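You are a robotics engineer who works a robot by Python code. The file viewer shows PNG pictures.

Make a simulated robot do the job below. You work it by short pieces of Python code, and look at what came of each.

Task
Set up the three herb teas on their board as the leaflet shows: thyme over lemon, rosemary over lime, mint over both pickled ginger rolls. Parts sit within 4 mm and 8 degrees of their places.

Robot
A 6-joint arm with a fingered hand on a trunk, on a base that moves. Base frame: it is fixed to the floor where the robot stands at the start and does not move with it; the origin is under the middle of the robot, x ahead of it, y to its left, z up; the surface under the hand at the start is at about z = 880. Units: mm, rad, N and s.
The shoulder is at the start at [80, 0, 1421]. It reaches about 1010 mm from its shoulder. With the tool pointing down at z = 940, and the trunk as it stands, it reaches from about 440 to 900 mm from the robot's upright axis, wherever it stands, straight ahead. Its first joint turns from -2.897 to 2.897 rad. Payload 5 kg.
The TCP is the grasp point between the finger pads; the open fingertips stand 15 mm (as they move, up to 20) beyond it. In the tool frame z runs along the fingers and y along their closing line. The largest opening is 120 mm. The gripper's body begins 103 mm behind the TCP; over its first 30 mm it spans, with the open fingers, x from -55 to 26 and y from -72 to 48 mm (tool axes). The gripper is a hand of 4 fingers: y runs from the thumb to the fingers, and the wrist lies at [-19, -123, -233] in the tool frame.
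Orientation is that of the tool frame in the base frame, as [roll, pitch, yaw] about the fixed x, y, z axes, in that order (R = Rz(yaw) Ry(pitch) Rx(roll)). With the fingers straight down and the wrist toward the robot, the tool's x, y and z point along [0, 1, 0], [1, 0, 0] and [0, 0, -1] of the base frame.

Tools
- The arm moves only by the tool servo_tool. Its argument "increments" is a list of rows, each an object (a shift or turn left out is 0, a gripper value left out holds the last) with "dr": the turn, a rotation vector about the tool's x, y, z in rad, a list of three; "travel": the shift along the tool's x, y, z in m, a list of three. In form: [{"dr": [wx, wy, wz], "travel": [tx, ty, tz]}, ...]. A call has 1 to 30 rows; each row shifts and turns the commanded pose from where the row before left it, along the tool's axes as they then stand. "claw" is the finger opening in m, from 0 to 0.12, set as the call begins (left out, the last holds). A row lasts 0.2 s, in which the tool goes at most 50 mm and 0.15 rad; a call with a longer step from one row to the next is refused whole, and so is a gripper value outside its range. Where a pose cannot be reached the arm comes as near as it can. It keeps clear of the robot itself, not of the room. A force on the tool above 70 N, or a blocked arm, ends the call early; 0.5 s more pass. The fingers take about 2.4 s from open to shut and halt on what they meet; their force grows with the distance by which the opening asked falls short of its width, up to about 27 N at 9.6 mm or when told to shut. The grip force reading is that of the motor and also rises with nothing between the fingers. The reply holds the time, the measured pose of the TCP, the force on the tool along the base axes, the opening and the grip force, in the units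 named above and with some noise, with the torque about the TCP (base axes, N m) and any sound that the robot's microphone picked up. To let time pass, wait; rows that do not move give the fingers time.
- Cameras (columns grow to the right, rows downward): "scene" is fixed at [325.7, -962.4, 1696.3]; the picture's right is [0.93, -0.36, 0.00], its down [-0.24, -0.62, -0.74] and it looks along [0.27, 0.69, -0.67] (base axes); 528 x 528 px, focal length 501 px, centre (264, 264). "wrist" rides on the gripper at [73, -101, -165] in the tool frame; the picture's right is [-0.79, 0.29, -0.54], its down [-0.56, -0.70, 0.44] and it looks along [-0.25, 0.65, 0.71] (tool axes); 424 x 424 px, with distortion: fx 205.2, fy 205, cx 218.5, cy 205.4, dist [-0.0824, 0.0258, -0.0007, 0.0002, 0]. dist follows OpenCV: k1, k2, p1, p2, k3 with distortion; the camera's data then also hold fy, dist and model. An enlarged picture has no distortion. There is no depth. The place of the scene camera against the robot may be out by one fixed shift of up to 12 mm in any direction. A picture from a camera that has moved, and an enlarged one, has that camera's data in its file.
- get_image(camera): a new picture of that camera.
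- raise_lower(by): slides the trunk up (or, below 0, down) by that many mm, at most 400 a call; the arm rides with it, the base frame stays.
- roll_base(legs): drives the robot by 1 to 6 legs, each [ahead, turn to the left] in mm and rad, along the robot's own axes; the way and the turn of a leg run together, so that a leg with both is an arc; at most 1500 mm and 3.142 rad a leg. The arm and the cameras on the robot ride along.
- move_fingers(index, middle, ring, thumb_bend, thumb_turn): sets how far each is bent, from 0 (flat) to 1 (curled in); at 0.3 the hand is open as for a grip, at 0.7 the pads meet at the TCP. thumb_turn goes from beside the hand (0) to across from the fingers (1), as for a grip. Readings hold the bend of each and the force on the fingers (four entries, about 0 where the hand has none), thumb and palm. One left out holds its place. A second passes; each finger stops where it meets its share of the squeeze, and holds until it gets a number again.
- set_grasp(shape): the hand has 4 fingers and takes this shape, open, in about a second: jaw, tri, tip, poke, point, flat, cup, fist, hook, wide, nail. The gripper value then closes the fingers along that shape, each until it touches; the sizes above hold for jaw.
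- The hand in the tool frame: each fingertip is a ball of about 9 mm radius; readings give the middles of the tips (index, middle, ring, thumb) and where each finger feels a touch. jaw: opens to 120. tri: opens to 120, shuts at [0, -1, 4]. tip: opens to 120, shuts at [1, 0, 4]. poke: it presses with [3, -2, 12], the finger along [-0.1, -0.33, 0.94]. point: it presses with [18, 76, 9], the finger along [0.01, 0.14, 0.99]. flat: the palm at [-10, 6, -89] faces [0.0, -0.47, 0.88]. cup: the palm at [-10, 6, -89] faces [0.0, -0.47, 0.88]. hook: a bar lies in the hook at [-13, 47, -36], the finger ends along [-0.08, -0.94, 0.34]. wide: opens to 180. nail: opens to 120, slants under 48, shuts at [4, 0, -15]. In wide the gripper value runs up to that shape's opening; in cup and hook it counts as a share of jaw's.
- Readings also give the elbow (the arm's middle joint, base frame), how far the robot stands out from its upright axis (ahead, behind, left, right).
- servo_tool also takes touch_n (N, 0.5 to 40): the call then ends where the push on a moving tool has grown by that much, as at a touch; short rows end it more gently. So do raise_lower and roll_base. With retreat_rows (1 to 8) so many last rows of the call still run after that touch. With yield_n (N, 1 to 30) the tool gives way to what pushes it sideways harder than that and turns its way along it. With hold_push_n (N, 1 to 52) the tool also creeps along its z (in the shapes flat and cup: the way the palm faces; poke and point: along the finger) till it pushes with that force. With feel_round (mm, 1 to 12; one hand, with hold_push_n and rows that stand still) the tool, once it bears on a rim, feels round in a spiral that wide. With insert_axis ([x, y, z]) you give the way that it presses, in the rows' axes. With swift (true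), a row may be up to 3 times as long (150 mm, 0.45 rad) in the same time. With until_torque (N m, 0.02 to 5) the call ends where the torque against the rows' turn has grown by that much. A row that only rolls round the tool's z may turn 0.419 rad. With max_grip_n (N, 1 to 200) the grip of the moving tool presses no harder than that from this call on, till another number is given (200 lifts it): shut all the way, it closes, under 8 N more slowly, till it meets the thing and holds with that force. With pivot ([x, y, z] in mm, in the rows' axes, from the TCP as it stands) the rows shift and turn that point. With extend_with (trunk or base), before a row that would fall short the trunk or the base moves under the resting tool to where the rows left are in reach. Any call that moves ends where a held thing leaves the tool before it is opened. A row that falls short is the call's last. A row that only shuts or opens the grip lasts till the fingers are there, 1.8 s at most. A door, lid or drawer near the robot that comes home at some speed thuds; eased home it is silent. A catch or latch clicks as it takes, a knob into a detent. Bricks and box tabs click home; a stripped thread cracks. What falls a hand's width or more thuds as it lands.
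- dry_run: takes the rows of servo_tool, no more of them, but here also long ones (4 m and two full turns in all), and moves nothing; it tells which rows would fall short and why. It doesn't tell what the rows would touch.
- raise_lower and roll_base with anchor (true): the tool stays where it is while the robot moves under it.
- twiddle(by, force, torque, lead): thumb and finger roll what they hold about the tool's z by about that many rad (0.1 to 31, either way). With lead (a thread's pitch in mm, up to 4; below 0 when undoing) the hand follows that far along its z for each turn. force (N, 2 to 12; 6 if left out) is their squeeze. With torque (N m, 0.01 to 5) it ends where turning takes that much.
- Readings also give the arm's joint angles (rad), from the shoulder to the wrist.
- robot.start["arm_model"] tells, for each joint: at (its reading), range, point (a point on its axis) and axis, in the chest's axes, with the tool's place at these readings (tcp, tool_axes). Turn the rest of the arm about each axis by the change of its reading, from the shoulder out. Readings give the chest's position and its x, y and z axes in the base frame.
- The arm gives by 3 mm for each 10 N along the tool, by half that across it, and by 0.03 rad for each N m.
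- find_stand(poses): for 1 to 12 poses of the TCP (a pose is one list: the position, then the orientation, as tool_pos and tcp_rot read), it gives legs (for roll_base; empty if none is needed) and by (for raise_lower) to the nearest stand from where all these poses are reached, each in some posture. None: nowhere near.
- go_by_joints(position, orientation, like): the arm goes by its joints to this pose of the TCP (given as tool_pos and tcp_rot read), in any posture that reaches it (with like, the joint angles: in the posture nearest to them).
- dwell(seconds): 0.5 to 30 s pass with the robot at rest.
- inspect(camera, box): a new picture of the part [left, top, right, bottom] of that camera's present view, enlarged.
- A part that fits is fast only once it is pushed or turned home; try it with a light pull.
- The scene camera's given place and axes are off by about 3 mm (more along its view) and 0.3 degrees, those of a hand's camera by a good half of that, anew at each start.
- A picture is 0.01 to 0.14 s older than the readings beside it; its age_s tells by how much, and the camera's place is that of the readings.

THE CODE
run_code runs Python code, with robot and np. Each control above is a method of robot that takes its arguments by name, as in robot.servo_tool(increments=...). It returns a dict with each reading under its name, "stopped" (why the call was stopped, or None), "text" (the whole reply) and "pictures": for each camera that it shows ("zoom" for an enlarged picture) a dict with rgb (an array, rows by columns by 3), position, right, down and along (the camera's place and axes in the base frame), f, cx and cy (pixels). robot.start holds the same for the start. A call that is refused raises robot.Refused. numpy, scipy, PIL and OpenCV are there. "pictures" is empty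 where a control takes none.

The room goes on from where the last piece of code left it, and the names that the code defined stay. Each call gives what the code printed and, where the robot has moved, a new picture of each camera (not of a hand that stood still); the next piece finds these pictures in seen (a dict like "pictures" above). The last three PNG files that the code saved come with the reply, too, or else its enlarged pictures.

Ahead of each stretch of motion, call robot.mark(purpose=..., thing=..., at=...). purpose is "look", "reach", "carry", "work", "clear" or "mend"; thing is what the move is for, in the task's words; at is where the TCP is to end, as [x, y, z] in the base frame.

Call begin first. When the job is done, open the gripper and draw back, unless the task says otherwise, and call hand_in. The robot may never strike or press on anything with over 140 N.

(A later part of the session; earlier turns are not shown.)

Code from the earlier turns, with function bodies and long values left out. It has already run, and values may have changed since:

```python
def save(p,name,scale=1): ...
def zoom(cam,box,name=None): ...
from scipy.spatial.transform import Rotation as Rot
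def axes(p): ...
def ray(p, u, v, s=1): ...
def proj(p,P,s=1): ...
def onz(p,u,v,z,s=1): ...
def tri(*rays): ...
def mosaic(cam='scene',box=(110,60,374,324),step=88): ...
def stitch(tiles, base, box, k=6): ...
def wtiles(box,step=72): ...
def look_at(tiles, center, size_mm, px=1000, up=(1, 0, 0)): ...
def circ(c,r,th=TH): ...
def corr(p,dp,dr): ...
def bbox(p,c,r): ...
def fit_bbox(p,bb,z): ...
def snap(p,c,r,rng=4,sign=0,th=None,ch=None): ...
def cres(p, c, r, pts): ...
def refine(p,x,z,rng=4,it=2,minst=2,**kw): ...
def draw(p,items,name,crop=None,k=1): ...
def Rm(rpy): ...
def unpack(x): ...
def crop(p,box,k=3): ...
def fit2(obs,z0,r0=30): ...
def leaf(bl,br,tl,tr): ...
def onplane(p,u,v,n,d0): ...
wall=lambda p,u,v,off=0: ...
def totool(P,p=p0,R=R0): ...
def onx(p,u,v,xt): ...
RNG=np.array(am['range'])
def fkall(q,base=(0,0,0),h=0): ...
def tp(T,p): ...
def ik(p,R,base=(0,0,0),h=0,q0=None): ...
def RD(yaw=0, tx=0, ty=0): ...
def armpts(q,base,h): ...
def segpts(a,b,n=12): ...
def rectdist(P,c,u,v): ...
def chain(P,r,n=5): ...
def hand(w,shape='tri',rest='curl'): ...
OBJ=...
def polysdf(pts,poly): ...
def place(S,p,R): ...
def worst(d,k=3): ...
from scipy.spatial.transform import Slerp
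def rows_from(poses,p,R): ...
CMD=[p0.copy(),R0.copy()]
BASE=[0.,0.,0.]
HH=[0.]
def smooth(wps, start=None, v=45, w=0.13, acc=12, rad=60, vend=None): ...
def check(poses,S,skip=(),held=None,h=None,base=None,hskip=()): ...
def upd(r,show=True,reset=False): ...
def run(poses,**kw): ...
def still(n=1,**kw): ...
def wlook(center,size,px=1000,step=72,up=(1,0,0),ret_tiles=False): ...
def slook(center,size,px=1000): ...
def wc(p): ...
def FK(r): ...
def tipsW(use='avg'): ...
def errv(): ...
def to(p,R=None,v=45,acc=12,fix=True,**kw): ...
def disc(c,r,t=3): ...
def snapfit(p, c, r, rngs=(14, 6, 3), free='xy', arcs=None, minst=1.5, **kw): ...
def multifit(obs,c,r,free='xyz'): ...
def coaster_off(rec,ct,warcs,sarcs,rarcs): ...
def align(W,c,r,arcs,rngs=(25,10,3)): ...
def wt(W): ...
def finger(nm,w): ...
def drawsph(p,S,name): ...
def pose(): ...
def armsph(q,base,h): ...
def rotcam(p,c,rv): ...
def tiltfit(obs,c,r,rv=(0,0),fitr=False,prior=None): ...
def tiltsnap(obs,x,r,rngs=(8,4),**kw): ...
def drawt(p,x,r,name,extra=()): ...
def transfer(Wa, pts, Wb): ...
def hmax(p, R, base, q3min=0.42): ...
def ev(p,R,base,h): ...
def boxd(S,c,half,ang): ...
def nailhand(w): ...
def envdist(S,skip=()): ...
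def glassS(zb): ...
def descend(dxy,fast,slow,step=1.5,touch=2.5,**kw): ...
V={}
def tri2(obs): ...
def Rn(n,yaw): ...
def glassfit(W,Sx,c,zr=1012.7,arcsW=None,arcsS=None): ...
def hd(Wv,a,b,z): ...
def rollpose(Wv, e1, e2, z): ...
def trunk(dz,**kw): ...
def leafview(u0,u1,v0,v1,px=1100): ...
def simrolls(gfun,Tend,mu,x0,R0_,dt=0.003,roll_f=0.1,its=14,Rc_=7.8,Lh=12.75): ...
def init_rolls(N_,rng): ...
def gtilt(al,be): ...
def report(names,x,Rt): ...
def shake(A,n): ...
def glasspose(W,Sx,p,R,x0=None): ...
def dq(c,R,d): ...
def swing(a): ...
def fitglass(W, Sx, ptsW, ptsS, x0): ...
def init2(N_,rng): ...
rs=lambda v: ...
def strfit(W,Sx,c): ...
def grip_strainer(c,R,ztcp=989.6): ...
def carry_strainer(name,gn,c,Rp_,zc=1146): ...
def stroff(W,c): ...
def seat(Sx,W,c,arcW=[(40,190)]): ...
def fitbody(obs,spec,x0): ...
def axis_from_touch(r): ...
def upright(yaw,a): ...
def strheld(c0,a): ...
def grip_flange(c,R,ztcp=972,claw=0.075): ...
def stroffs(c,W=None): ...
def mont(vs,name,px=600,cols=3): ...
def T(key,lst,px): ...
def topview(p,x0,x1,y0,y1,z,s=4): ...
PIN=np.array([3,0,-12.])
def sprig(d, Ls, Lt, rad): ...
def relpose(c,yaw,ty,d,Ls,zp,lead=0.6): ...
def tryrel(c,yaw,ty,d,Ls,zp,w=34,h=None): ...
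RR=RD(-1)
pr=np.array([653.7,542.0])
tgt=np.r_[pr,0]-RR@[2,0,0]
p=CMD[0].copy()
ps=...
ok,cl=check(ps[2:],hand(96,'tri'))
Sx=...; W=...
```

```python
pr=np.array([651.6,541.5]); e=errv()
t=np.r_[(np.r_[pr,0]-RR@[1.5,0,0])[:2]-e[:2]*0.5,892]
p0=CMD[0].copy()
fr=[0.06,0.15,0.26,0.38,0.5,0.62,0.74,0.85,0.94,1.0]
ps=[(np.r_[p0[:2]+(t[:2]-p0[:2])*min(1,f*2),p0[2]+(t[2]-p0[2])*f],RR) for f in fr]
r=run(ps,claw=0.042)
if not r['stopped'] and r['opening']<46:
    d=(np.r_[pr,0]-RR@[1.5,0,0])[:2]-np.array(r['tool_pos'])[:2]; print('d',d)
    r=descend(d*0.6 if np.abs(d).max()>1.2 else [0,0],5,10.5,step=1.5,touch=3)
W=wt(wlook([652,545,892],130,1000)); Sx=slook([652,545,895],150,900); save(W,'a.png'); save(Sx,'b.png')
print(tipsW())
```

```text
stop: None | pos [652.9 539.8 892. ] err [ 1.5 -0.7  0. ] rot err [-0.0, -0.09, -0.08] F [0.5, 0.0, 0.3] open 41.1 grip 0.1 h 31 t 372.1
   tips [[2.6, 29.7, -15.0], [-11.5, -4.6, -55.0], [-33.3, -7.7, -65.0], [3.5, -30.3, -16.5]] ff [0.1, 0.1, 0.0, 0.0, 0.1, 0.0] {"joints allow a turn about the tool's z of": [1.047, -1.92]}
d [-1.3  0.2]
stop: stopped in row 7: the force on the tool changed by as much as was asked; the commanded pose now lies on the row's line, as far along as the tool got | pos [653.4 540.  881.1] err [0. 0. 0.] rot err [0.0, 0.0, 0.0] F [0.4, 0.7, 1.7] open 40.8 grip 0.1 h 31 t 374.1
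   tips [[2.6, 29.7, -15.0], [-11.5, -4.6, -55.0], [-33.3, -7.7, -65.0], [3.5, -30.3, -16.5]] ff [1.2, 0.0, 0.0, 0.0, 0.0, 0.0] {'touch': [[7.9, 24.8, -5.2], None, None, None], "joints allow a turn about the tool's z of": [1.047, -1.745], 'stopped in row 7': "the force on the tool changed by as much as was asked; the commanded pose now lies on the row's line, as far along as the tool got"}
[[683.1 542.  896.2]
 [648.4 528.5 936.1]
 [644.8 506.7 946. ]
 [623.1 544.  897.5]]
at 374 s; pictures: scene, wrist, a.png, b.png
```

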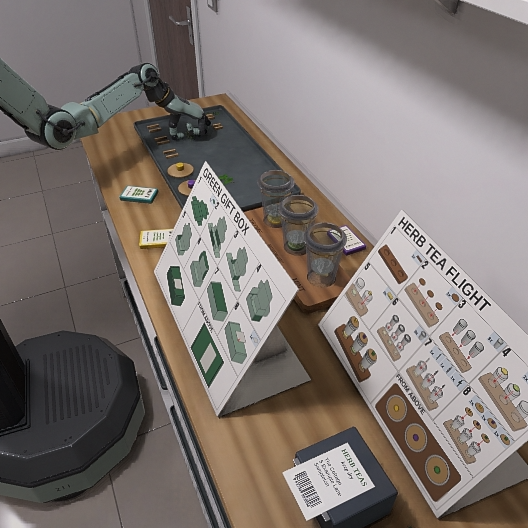

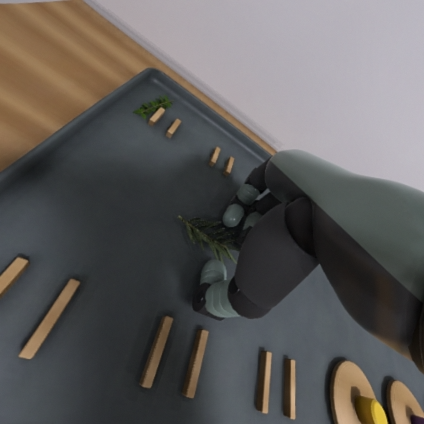

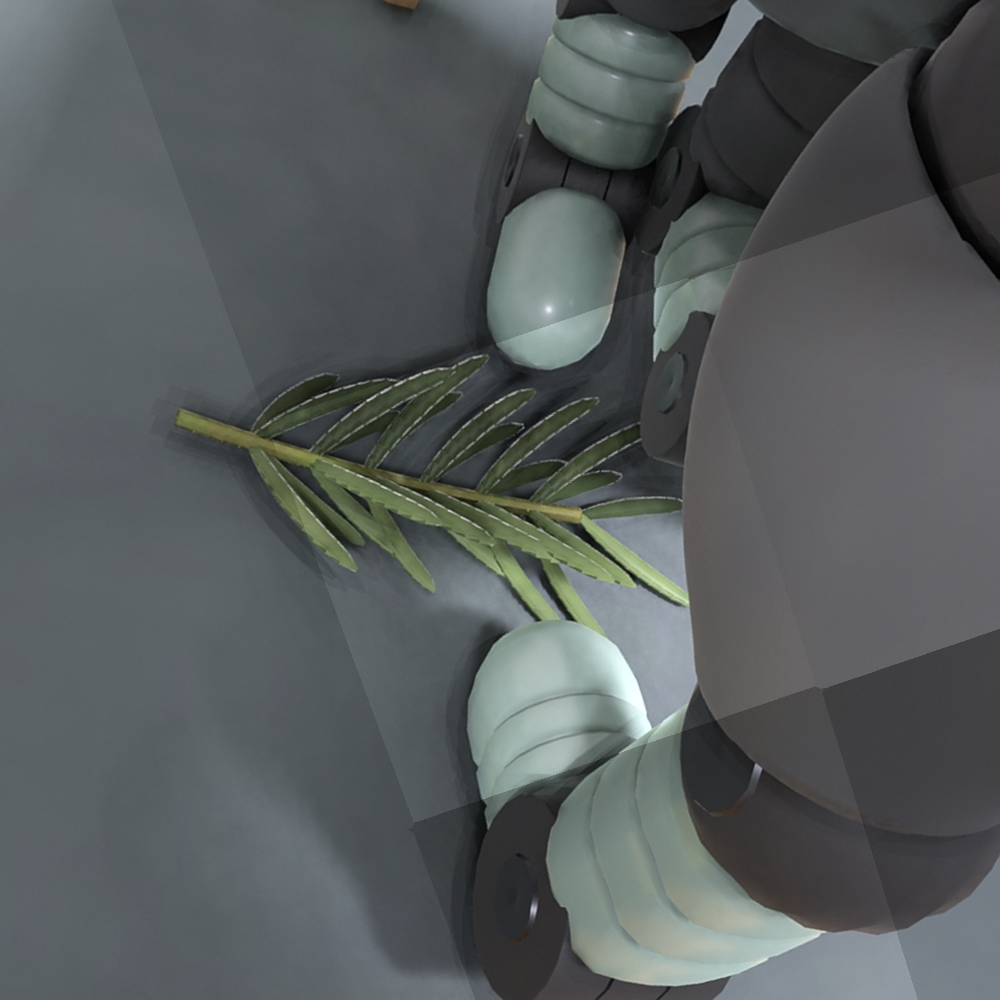

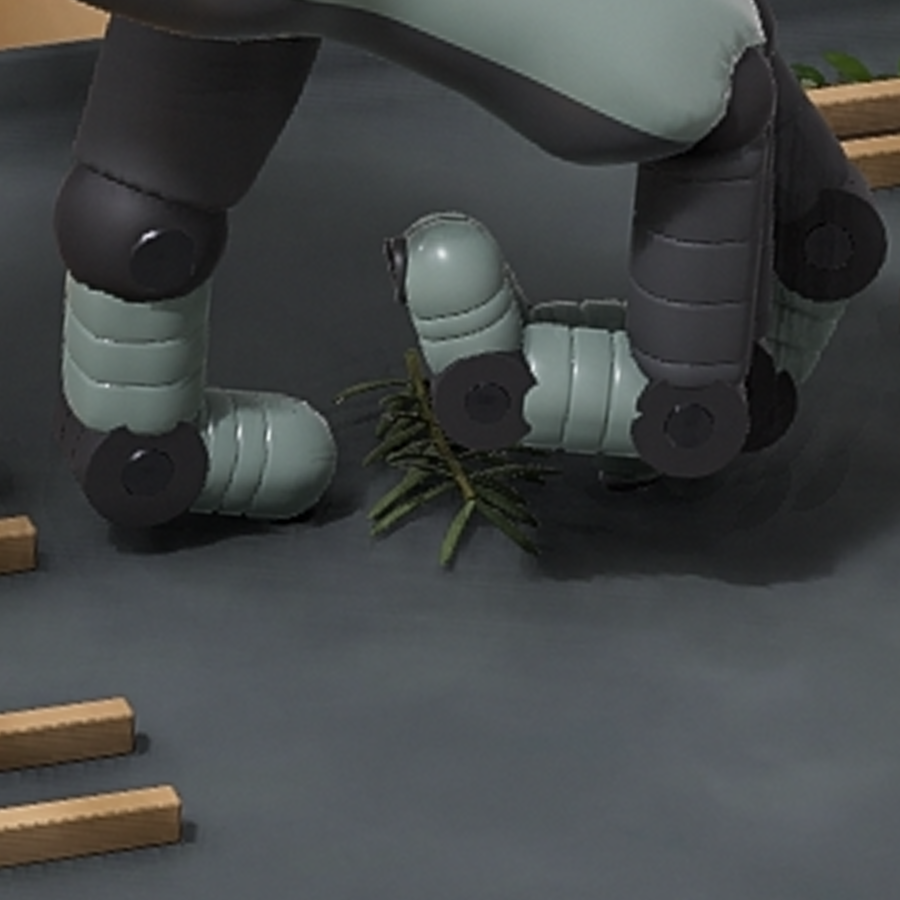

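```python
r=robot.servo_tool(increments=[{'travel':[0,0,0]}]*2,claw=0.0,max_grip_n=5,hold_push_n=3); upd(r,reset=True)
W=wt(wlook([652,545,892],130,1000)); Sx=slook([652,545,895],150,900); save(W,'a.png'); save(Sx,'b.png')
print(tipsW())
```

```text
stop: None | pos [653.7 539.9 880.8] err [0. 0. 0.] rot err [0.0, 0.0, 0.0] F [-0.1, -0.9, 3.7] open 18.2 grip 4.8 h 31 t 376.3
   tips [[5.2, 17.5, -13.8], [-11.3, -5.3, -65.5], [-32.4, -6.8, -75.0], [3.3, -20.7, -16.7]] ff [6.5, 0.0, 0.0, 0.1, 7.3, 0.1] {'mean force': [-0.16, -0.43, 3.01], 'touch': [[5.6, 11.4, -8.0], None, None, [2.1, -15.5, -15.1]], "joints allow a turn about the tool's z of": [1.047, -1.745]}
[[671.2 544.7 894.7]
 [648.  528.6 946.3]
 [646.  507.5 955.7]
 [633.  543.6 897.4]]
at 376 s; pictures: scene, wrist, a.png, b.png
```

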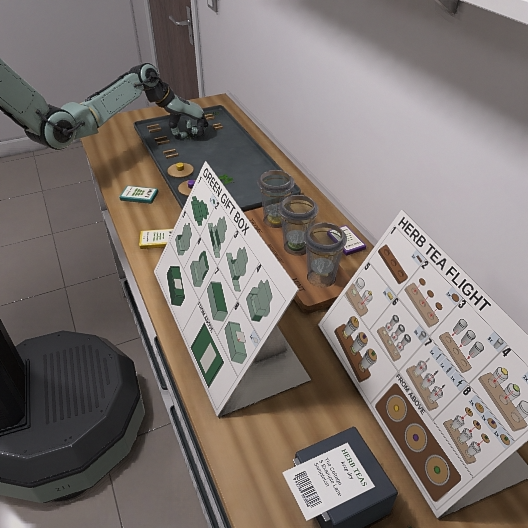

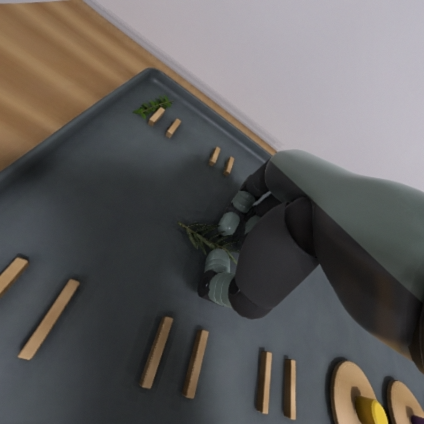

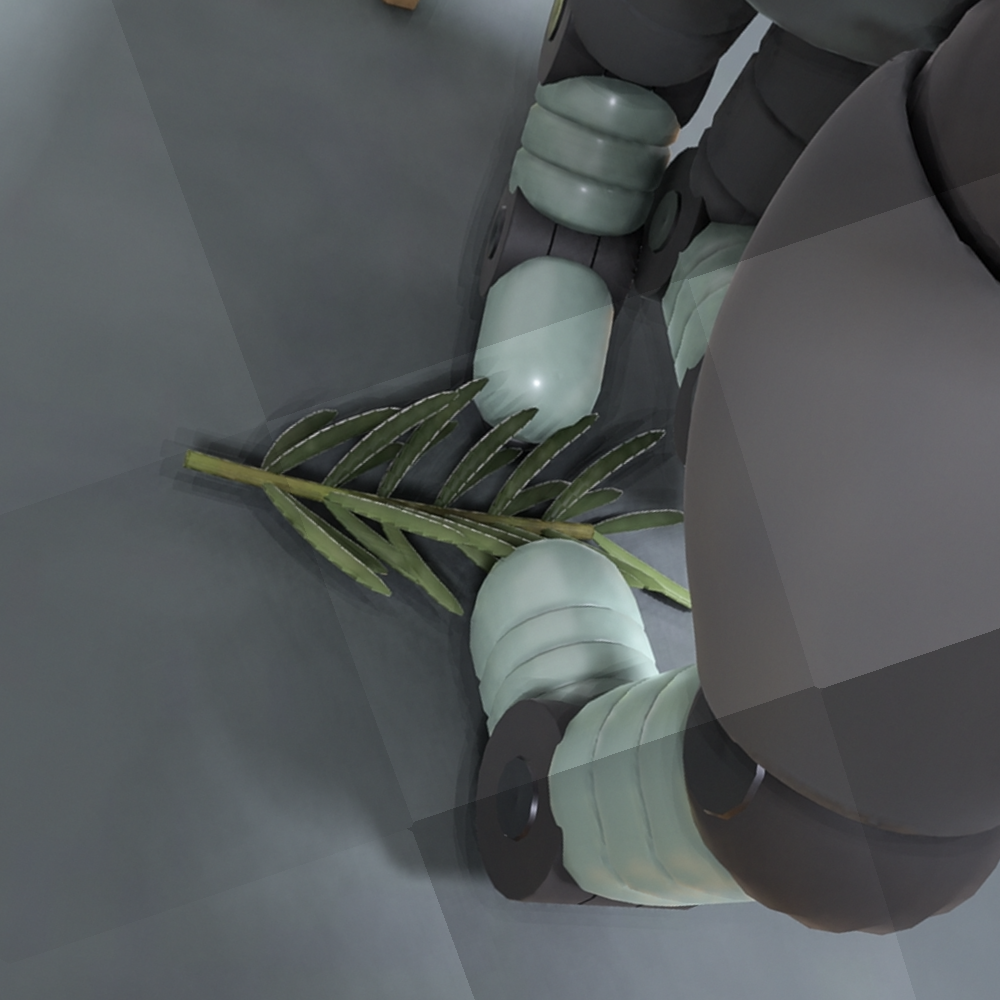

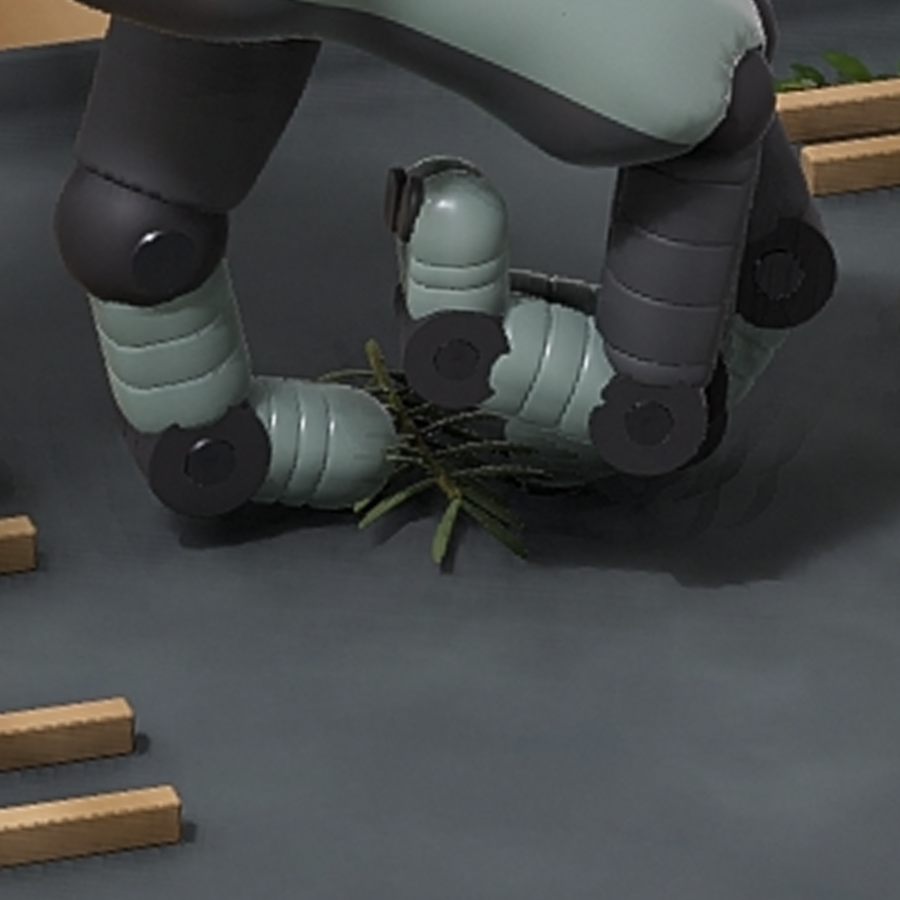

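```python
robot.mark(purpose='carry',thing='rosemary',at=[738.0,-127.0,1055.0])
p0=CMD[0].copy()
r=run([(p0+[0,0,z],CMD[1]) for z in (4,11,19,27)])
p=np.array(r['tool_pos']); R=Rm(r['tcp_rot'])
W=wt(wlook(p+R@[8,0,-10],130,1000)); Sx=slook(p+R@[8,0,-10],150,900); save(W,'a.png'); save(Sx,'b.png')
```

```text
stop: None | pos [652.7 538.8 908.6] err [-1.  -1.1  0.8] rot err [-0.11, 0.12, 0.0] F [0.6, -0.9, -0.8] open 18.0 grip 5.2 h 31 t 377.5
   tips [[5.2, 17.5, -13.8], [-12.2, -5.0, -67.1], [-32.4, -6.8, -75.0], [2.9, -19.6, -16.2]] ff [4.4, 0.1, 0.0, 0.0, 5.6, 0.1] {'touch': [[3.8, 11.2, -9.5], None, None, [3.0, -14.6, -14.5]], "joints allow a turn about the tool's z of": [1.222, -1.92]}
at 378 s; pictures: scene, wrist, a.png, b.png
```

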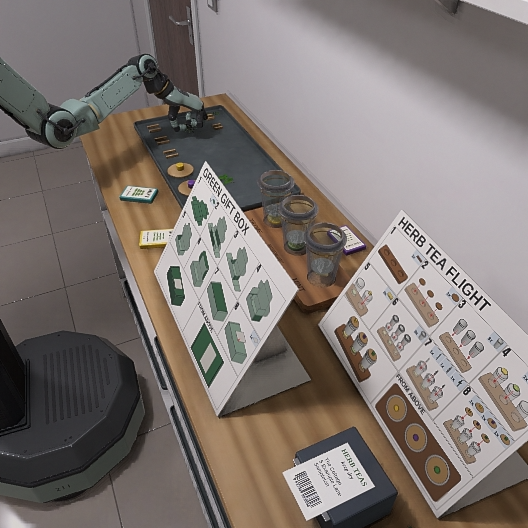

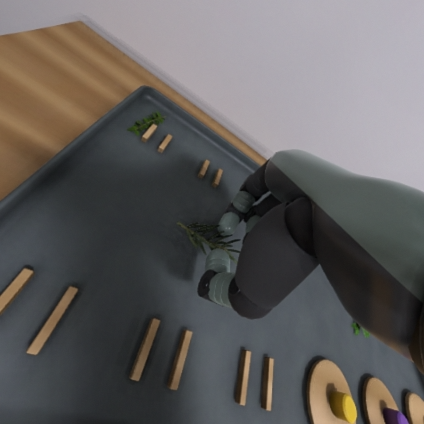

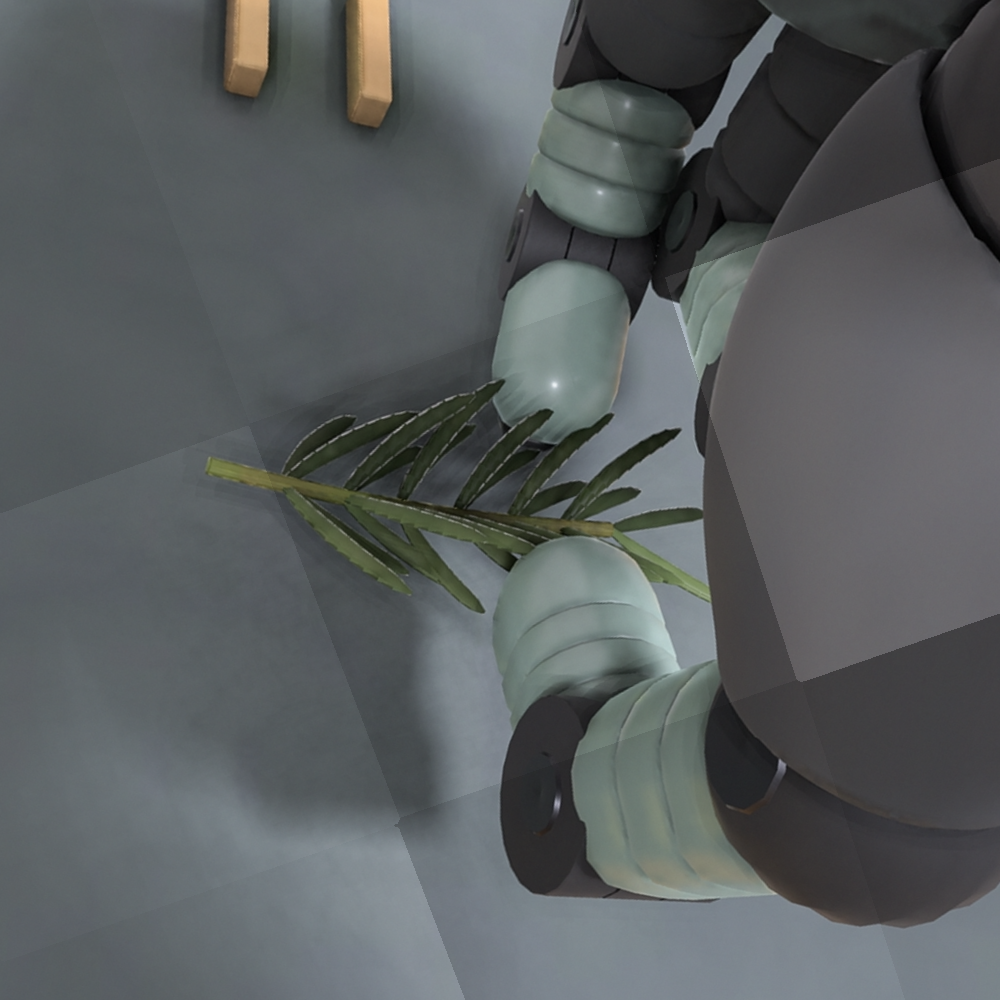

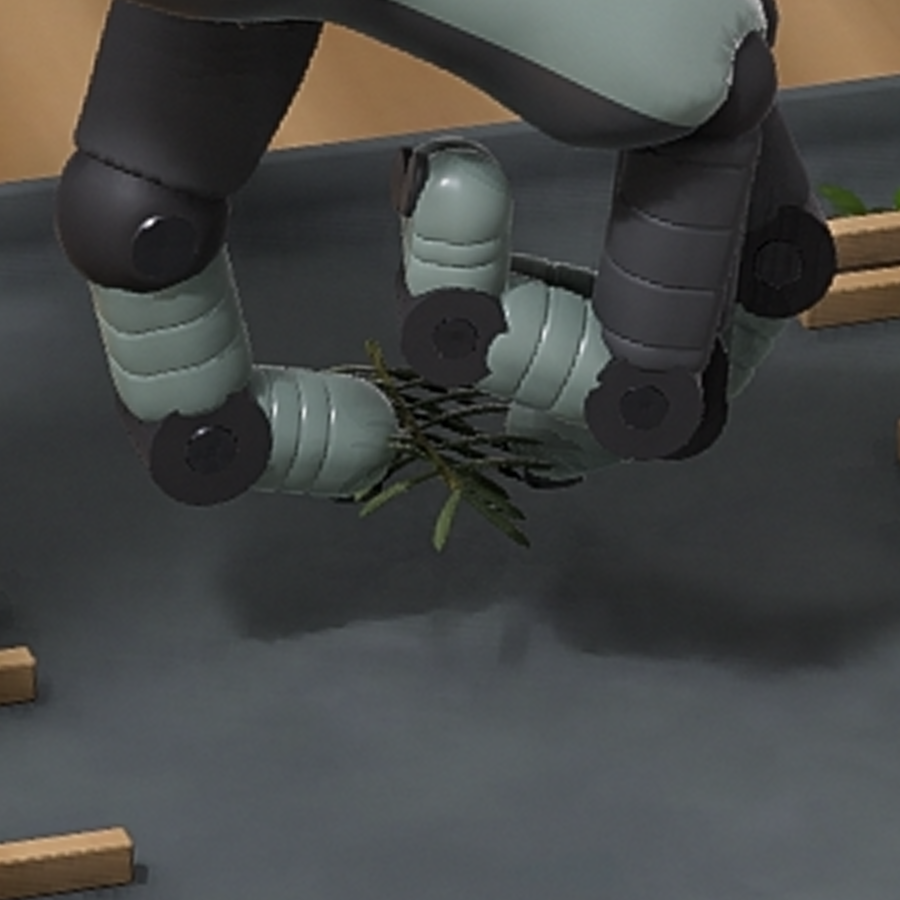

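```python
E=totool(tri2([(W,(207,466)),(Sx,(371,343))])[0],p,R); Tp=totool(tri2([(W,(611,529)),(Sx,(457,487))])[0],p,R)
print(E,Tp,np.linalg.norm(E-Tp))
d=(E-Tp)/np.linalg.norm(E-Tp); print(d.round(3).tolist())
def stemdown(d,yaw,lean=0):
    # tool orientation with d (tool) pointing down, short of it by lean deg about the closing line
    ty=-np.degrees(np.arctan2(d[0],d[2]))+lean; tx=np.degrees(np.arcsin(d[1]))
    return RD(yaw,0,0)@Rot.from_euler('x',tx,degrees=True).as_matrix()@Rot.from_euler('y',ty,degrees=True).as_matrix()
def heldsprig(E,Tp,rad,ext):
    L=np.linalg.norm(E-Tp); u=(Tp-E)/L
    return np.array([[*(E+u*s),2 if s<9 else (rad*0.6 if s<18 else rad)] for s in np.linspace(0,L+ext-rad*0.5,15)])
for lean in (0,5,10,15):
  for yaw in (-10,0,10,20):
    Rr=stemdown(d,yaw,lean); pin=np.array([738.4,-127.3,1058]); pp=pin-Rr@(Tp+d*12)
    q,e=ik(pp,Rr,BASE,HH[0],[0,0.7,0,1.2,-0.2,-1.3,0.3]); dd=envdist(np.vstack([armsph(q,BASE,HH[0]),place(nailhand(32),pp,Rr)]))
    print(lean,yaw,(Rr@d).round(2).tolist(),round(e,1),q[3:].round(2).tolist(),worst(dd,3))
```

```text
[ 47.5  -6.  -11.5] [ -7.4  -1.6 -11. ] 55.003795916578675
[0.997, -0.08, -0.01]
0 -10 [-0.0, 0.0, -1.0] 0.0 [0.97, -1.68, -0.96, 0.16] [('I1', -9.4), ('G1', 1.6), ('I2', 12.3)]
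0 0 [-0.0, 0.0, -1.0] 0.0 [1.16, -1.63, -0.73, 0.08] [('I1', -7.6), ('G1', 2.8), ('I2', 12.3)]
0 10 [-0.0, 0.0, -1.0] 0.0 [1.3, -1.55, -0.5, 0.0] [('I1', -5.7), ('G1', 4.9), ('I2', 12.3)]
0 20 [-0.0, 0.0, -1.0] 0.0 [1.39, -1.39, -0.25, -0.14] [('I1', -3.6), ('G1', 6.9), ('I2', 12.3)]
5 -10 [0.01, 0.09, -1.0] 0.0 [1.05, -1.54, -0.94, 0.08] [('I1', 1.6), ('G1', 12.6), ('I2', 12.8)]
5 0 [-0.0, 0.09, -1.0] 0.0 [1.23, -1.45, -0.73, -0.03] [('I1', 2.6), ('I2', 12.8), ('G1', 12.9)]
5 10 [-0.02, 0.09, -1.0] 0.0 [1.36, -1.3, -0.51, -0.19] [('I1', 4.2), ('I2', 12.8), ('G1', 13.8)]
5 20 [-0.03, 0.08, -1.0] 0.0 [1.44, -0.95, -0.29, -0.53] [('I1', 5.6), ('I2', 12.8), ('G1', 16.2)]
10 -10 [0.03, 0.17, -0.98] 0.0 [1.12, -1.41, -0.94, 0.01] [('I1', 12.5), ('I2', 13.3), ('G1', 21.9)]
10 0 [-0.0, 0.17, -0.98] 0.0 [1.29, -1.29, -0.74, -0.14] [('I1', 11.2), ('I2', 13.3), ('G1', 21.9)]
10 10 [-0.03, 0.17, -0.98] 0.0 [1.41, -1.07, -0.54, -0.36] [('I1', 12.8), ('I2', 13.3), ('G1', 22.7)]
10 20 [-0.06, 0.16, -0.98] 0.0 [1.48, -0.65, -0.36, -0.77] [('I2', 13.3), ('I1', 14.5), ('G2', 23.9)]
15 -10 [0.04, 0.25, -0.97] 0.0 [1.18, -1.28, -0.94, -0.06] [('I2', 13.8), ('I1', 19.6), ('G2', 24.4)]
15 0 [-0.0, 0.26, -0.97] 0.0 [1.34, -1.13, -0.76, -0.24] [('I2', 13.8), ('I1', 19.8), ('G2', 24.4)]
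15 10 [-0.05, 0.25, -0.97] 0.0 [1.45, -0.87, -0.58, -0.5] [('I2', 13.8), ('I1', 21.5), ('G2', 24.3)]
15 20 [-0.09, 0.24, -0.97] 0.0 [1.52, -0.45, -0.45, -0.91] [('I2', 13.8), ('gift', 18.6), ('I1', 21.6)]
at 378 s; pictures: none, as the robot has not moved
```

```python
for lean in (0,3):
  for yaw in (0,20,35,50,65):
    for zp in (1052,1058,1064,1070):
        Rr=stemdown(d,yaw,lean); pin=np.array([738.4,-127.3,zp]); pp=pin-Rr@(Tp+d*12)
        q,e=ik(pp,Rr,BASE,HH[0],[0,0.7,0,1.3,-1.4,-0.5,0.0]); dd=envdist(np.vstack([armsph(q,BASE,HH[0]),place(nailhand(32),pp,Rr)]))
        if min(dd.values())>4.5: print(lean,yaw,zp,round(e,1),q[3:].round(2).tolist(),worst(dd,3)); break
    else: print(lean,yaw,'none',worst(dd,3))
```

```text
0 0 none [('I1', 4.4), ('G1', 14.7), ('I2', 24.2)]
0 20 1070 0.0 [1.42, -1.26, -0.26, -0.27] [('I1', 8.2), ('G1', 18.9), ('I2', 24.2)]
0 35 none [('gift', -17.0), ('I1', 10.5), ('G1', 21.2)]
0 50 none [('gift', -41.5), ('I1', 16.9), ('I2', 24.2)]
0 65 none [('gift', -44.4), ('I1', 24.1), ('I2', 24.2)]
3 0 1064 0.0 [1.22, -1.5, -0.73, -0.02] [('I1', 4.7), ('G1', 15.2), ('I2', 18.5)]
3 20 1064 0.0 [1.43, -1.06, -0.28, -0.44] [('I1', 7.8), ('G1', 18.5), ('I2', 18.5)]
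3 35 none [('gift', -20.1), ('I1', 15.5), ('I2', 24.5)]
3 50 none [('gift', -46.1), ('I1', 20.8), ('I2', 24.5)]
3 65 none [('gift', -40.1), ('I2', 24.5), ('I1', 26.3)]
at 378 s; pictures: none, as the robot has not moved
```

```python
cR=np.array([739.2,-127.4])
Rr=stemdown(d,12,2); pinT=Tp+d*12; pp=np.r_[cR,1068]-Rr@pinT
Rmid=Slerp([0,1],Rot.from_matrix([CMD[1],Rr]))([0.12])[0].as_matrix()
ps=smooth([([660,490,985],Rmid),([722,30,1122],Rr),(pp+[0,0,48],Rr),(pp,Rr)],rad=30,v=48,acc=11)
HS=heldsprig(E,Tp,16,18)
ok,cl=check(ps,nailhand(20),held=HS)
if ok and cl>4:
    r=run(ps)
    p=np.array(r['tool_pos']); R=Rm(r['tcp_rot'])
    W=wt(wlook(p+R@[15,0,-10],150,1000,up=(0,0,1))); Sx=slook(p+R@[25,0,-10],180,900)
    draw(W,[(np.r_[cR,1037],37.2)],'a.png'); draw(Sx,[(np.r_[cR,1038.5],37.2)],'b.png')
    print(p+R@E,p+R@Tp)
```

```text
rows 22 ikerr 0.0 q3min 1.36 q5max 1.53 dq 0.13 [('held-G2', -3.0), ('I1', 8.6), ('held-I2', 17.7), ('G1', 18.9)]
at 378 s; pictures: none, as the robot has not moved
```

```python
for g in ('G1','G2','G3'): OBJ[g][0]='go'
ok,cl=check(ps,nailhand(20),held=HS)
if ok and cl>4:
    r=run(ps)
    p=np.array(r['tool_pos']); R=Rm(r['tcp_rot'])
    W=wt(wlook(p+R@[15,0,-10],150,1000,up=(0,0,1))); Sx=slook(p+R@[25,0,-10],180,900)
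    draw(W,[(np.r_[cR,1037],37.2)],'a.png'); draw(Sx,[(np.r_[cR,1038.5],37.2)],'b.png')
    print(p+R@E,p+R@Tp)
```

```text
rows 22 ikerr 0.0 q3min 1.36 q5max 1.53 dq 0.13 [('I1', 8.6), ('held-I2', 17.7), ('G1', 18.9), ('I2', 22.0)]
stop: None | pos [ 744.1 -137.8 1068.9] err [ 0.4  0.1 -3.6] rot err [-0.08, 0.23, -0.04] F [-0.7, -0.3, 0.6] open 15.9 grip 4.9 h 31 t 382.2
   tips [[5.2, 15.3, -14.4], [-12.2, -5.0, -67.1], [-32.9, -6.3, -76.0], [4.2, -20.5, -16.1]] ff [6.3, 0.0, 0.0, 0.0, 5.4, 0.0] {'touch': [[4.3, 9.5, -13.9], None, None, [4.7, -14.8, -14.4]], "joints allow a turn about the tool's z of": [0.0, 0.0]}
[ 739.1 -125.9 1021.4] [ 739.7 -127.7 1076.4]
at 382 s; pictures: scene, wrist, a.png, b.png
```

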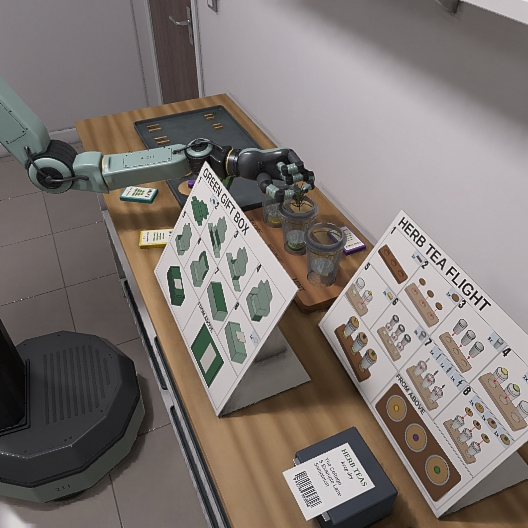

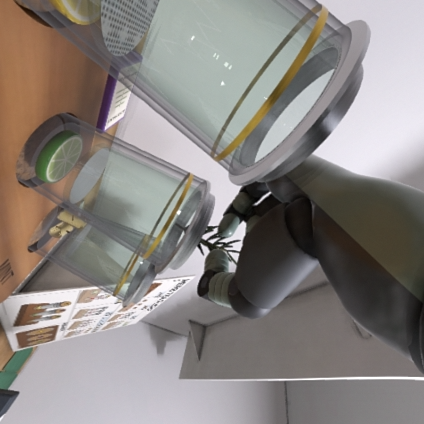

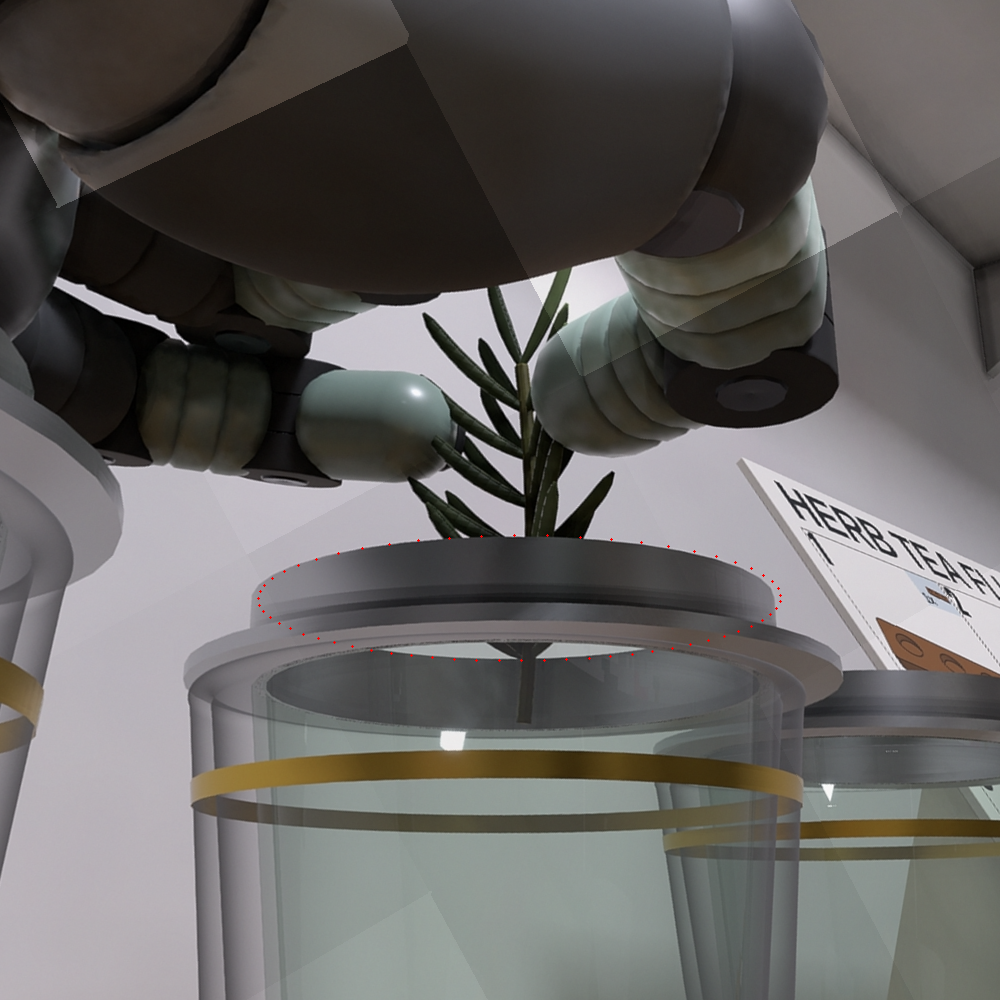

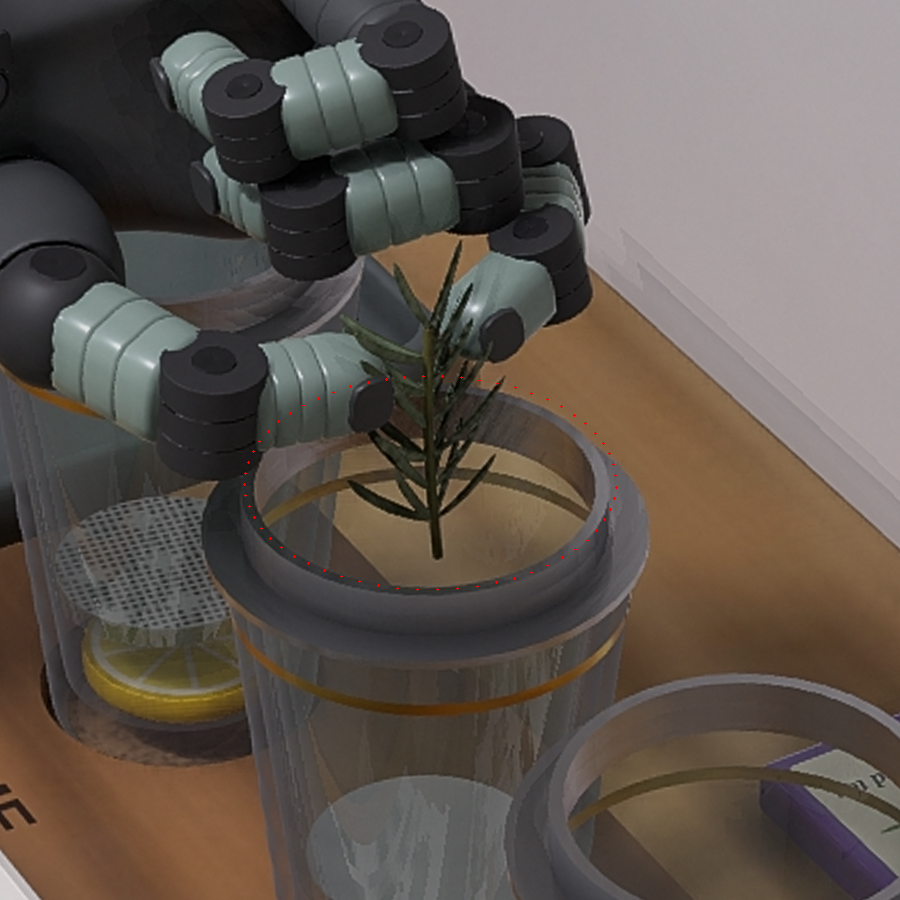

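```python
Wg=wt(wlook([747.9,-244.6,930],110,1000,up=(0,0,1))); save(Wg,'a.png')
Wl=wt(wlook([742,-160,975],260,1100,up=(0,0,1))); save(Wl,'b.png')
print(tri2([(W,(524,722)),(Sx,(437,557))]),tri2([(W,(522,364)),(Sx,(432,325))]))
```

```text
(array([ 739.8, -129.2, 1020.8]), 0.3) (array([ 739.2, -128.3, 1076.3]), 0.0)
at 382 s; pictures: a.png, b.png
```

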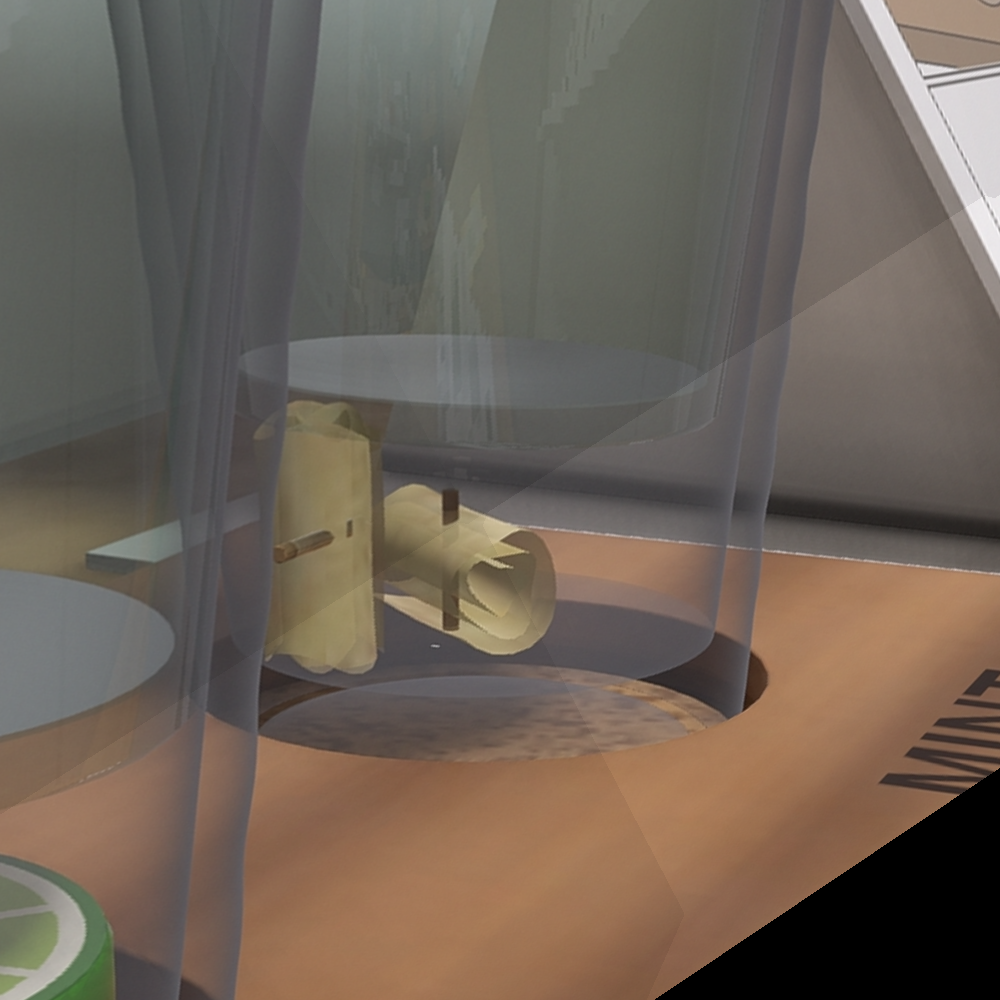

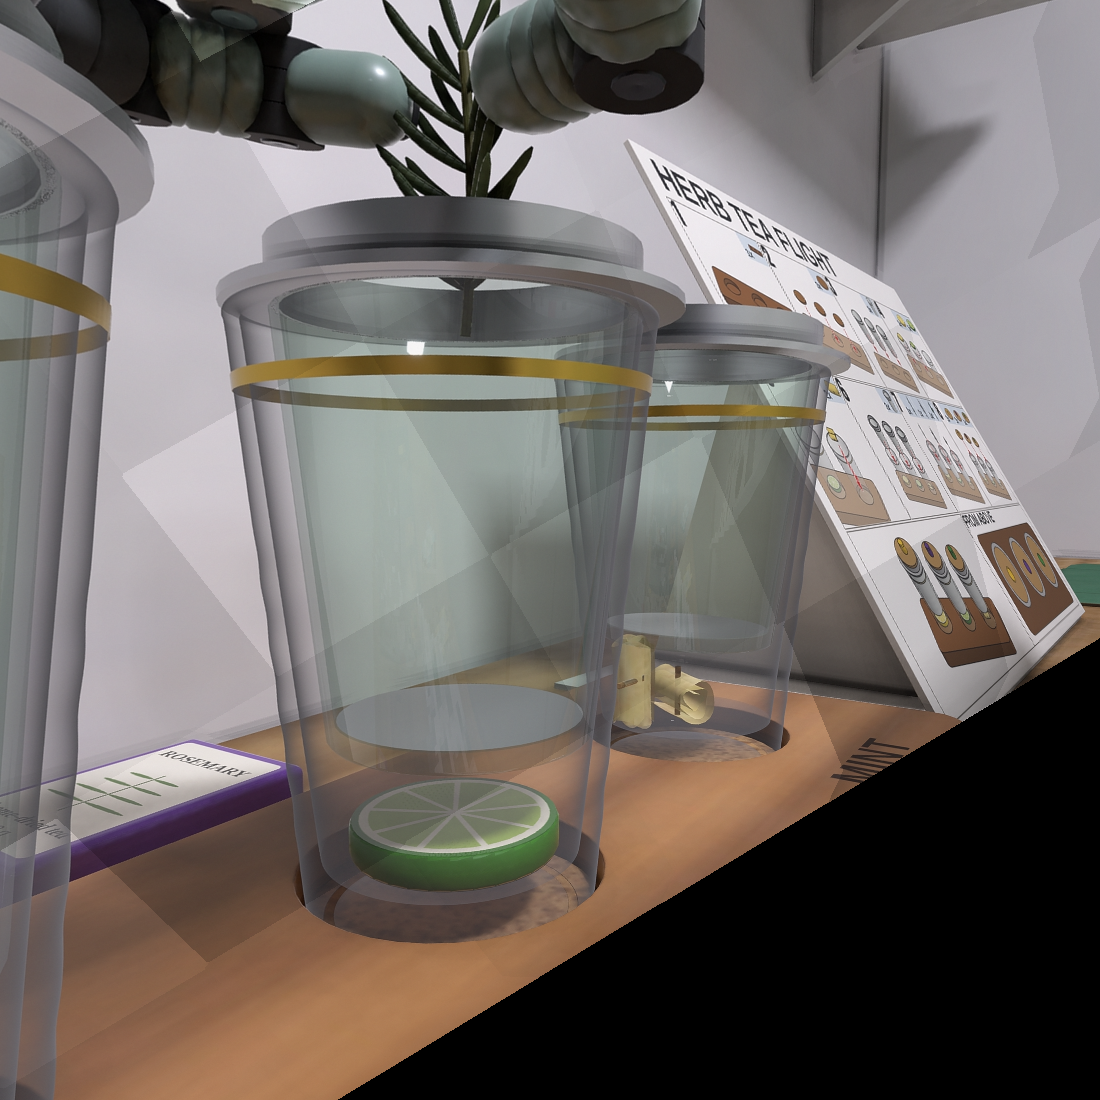

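```python
robot.mark(purpose='clear',thing='rosemary',at=[float(v) for v in CMD[0]])
r=still(2,claw=0.034)
W=wt(wlook([*cR,985],150,1000,up=(0,0,1))); Sx=slook([*cR,990],180,900); save(W,'a.png'); save(Sx,'b.png')
```

```text
stop: None | pos [ 744.3 -137.6 1069.4] err [ 0.6  0.3 -3.1] rot err [0.03, 0.23, -0.03] F [0.3, 0.6, -0.4] open 34.6 grip 0.0 h 31 t 383.8
   tips [[2.9, 26.6, -14.7], [-10.9, -5.4, -55.2], [-33.9, -8.0, -66.1], [2.5, -28.2, -17.9]] ff [0.0, 0.0, 0.1, 0.0, 0.0, 0.0] {'mean force': [0.09, 0.08, -0.23], "joints allow a turn about the tool's z of": [0.0, 0.0]}
at 384 s; pictures: scene, wrist, a.png, b.png
```

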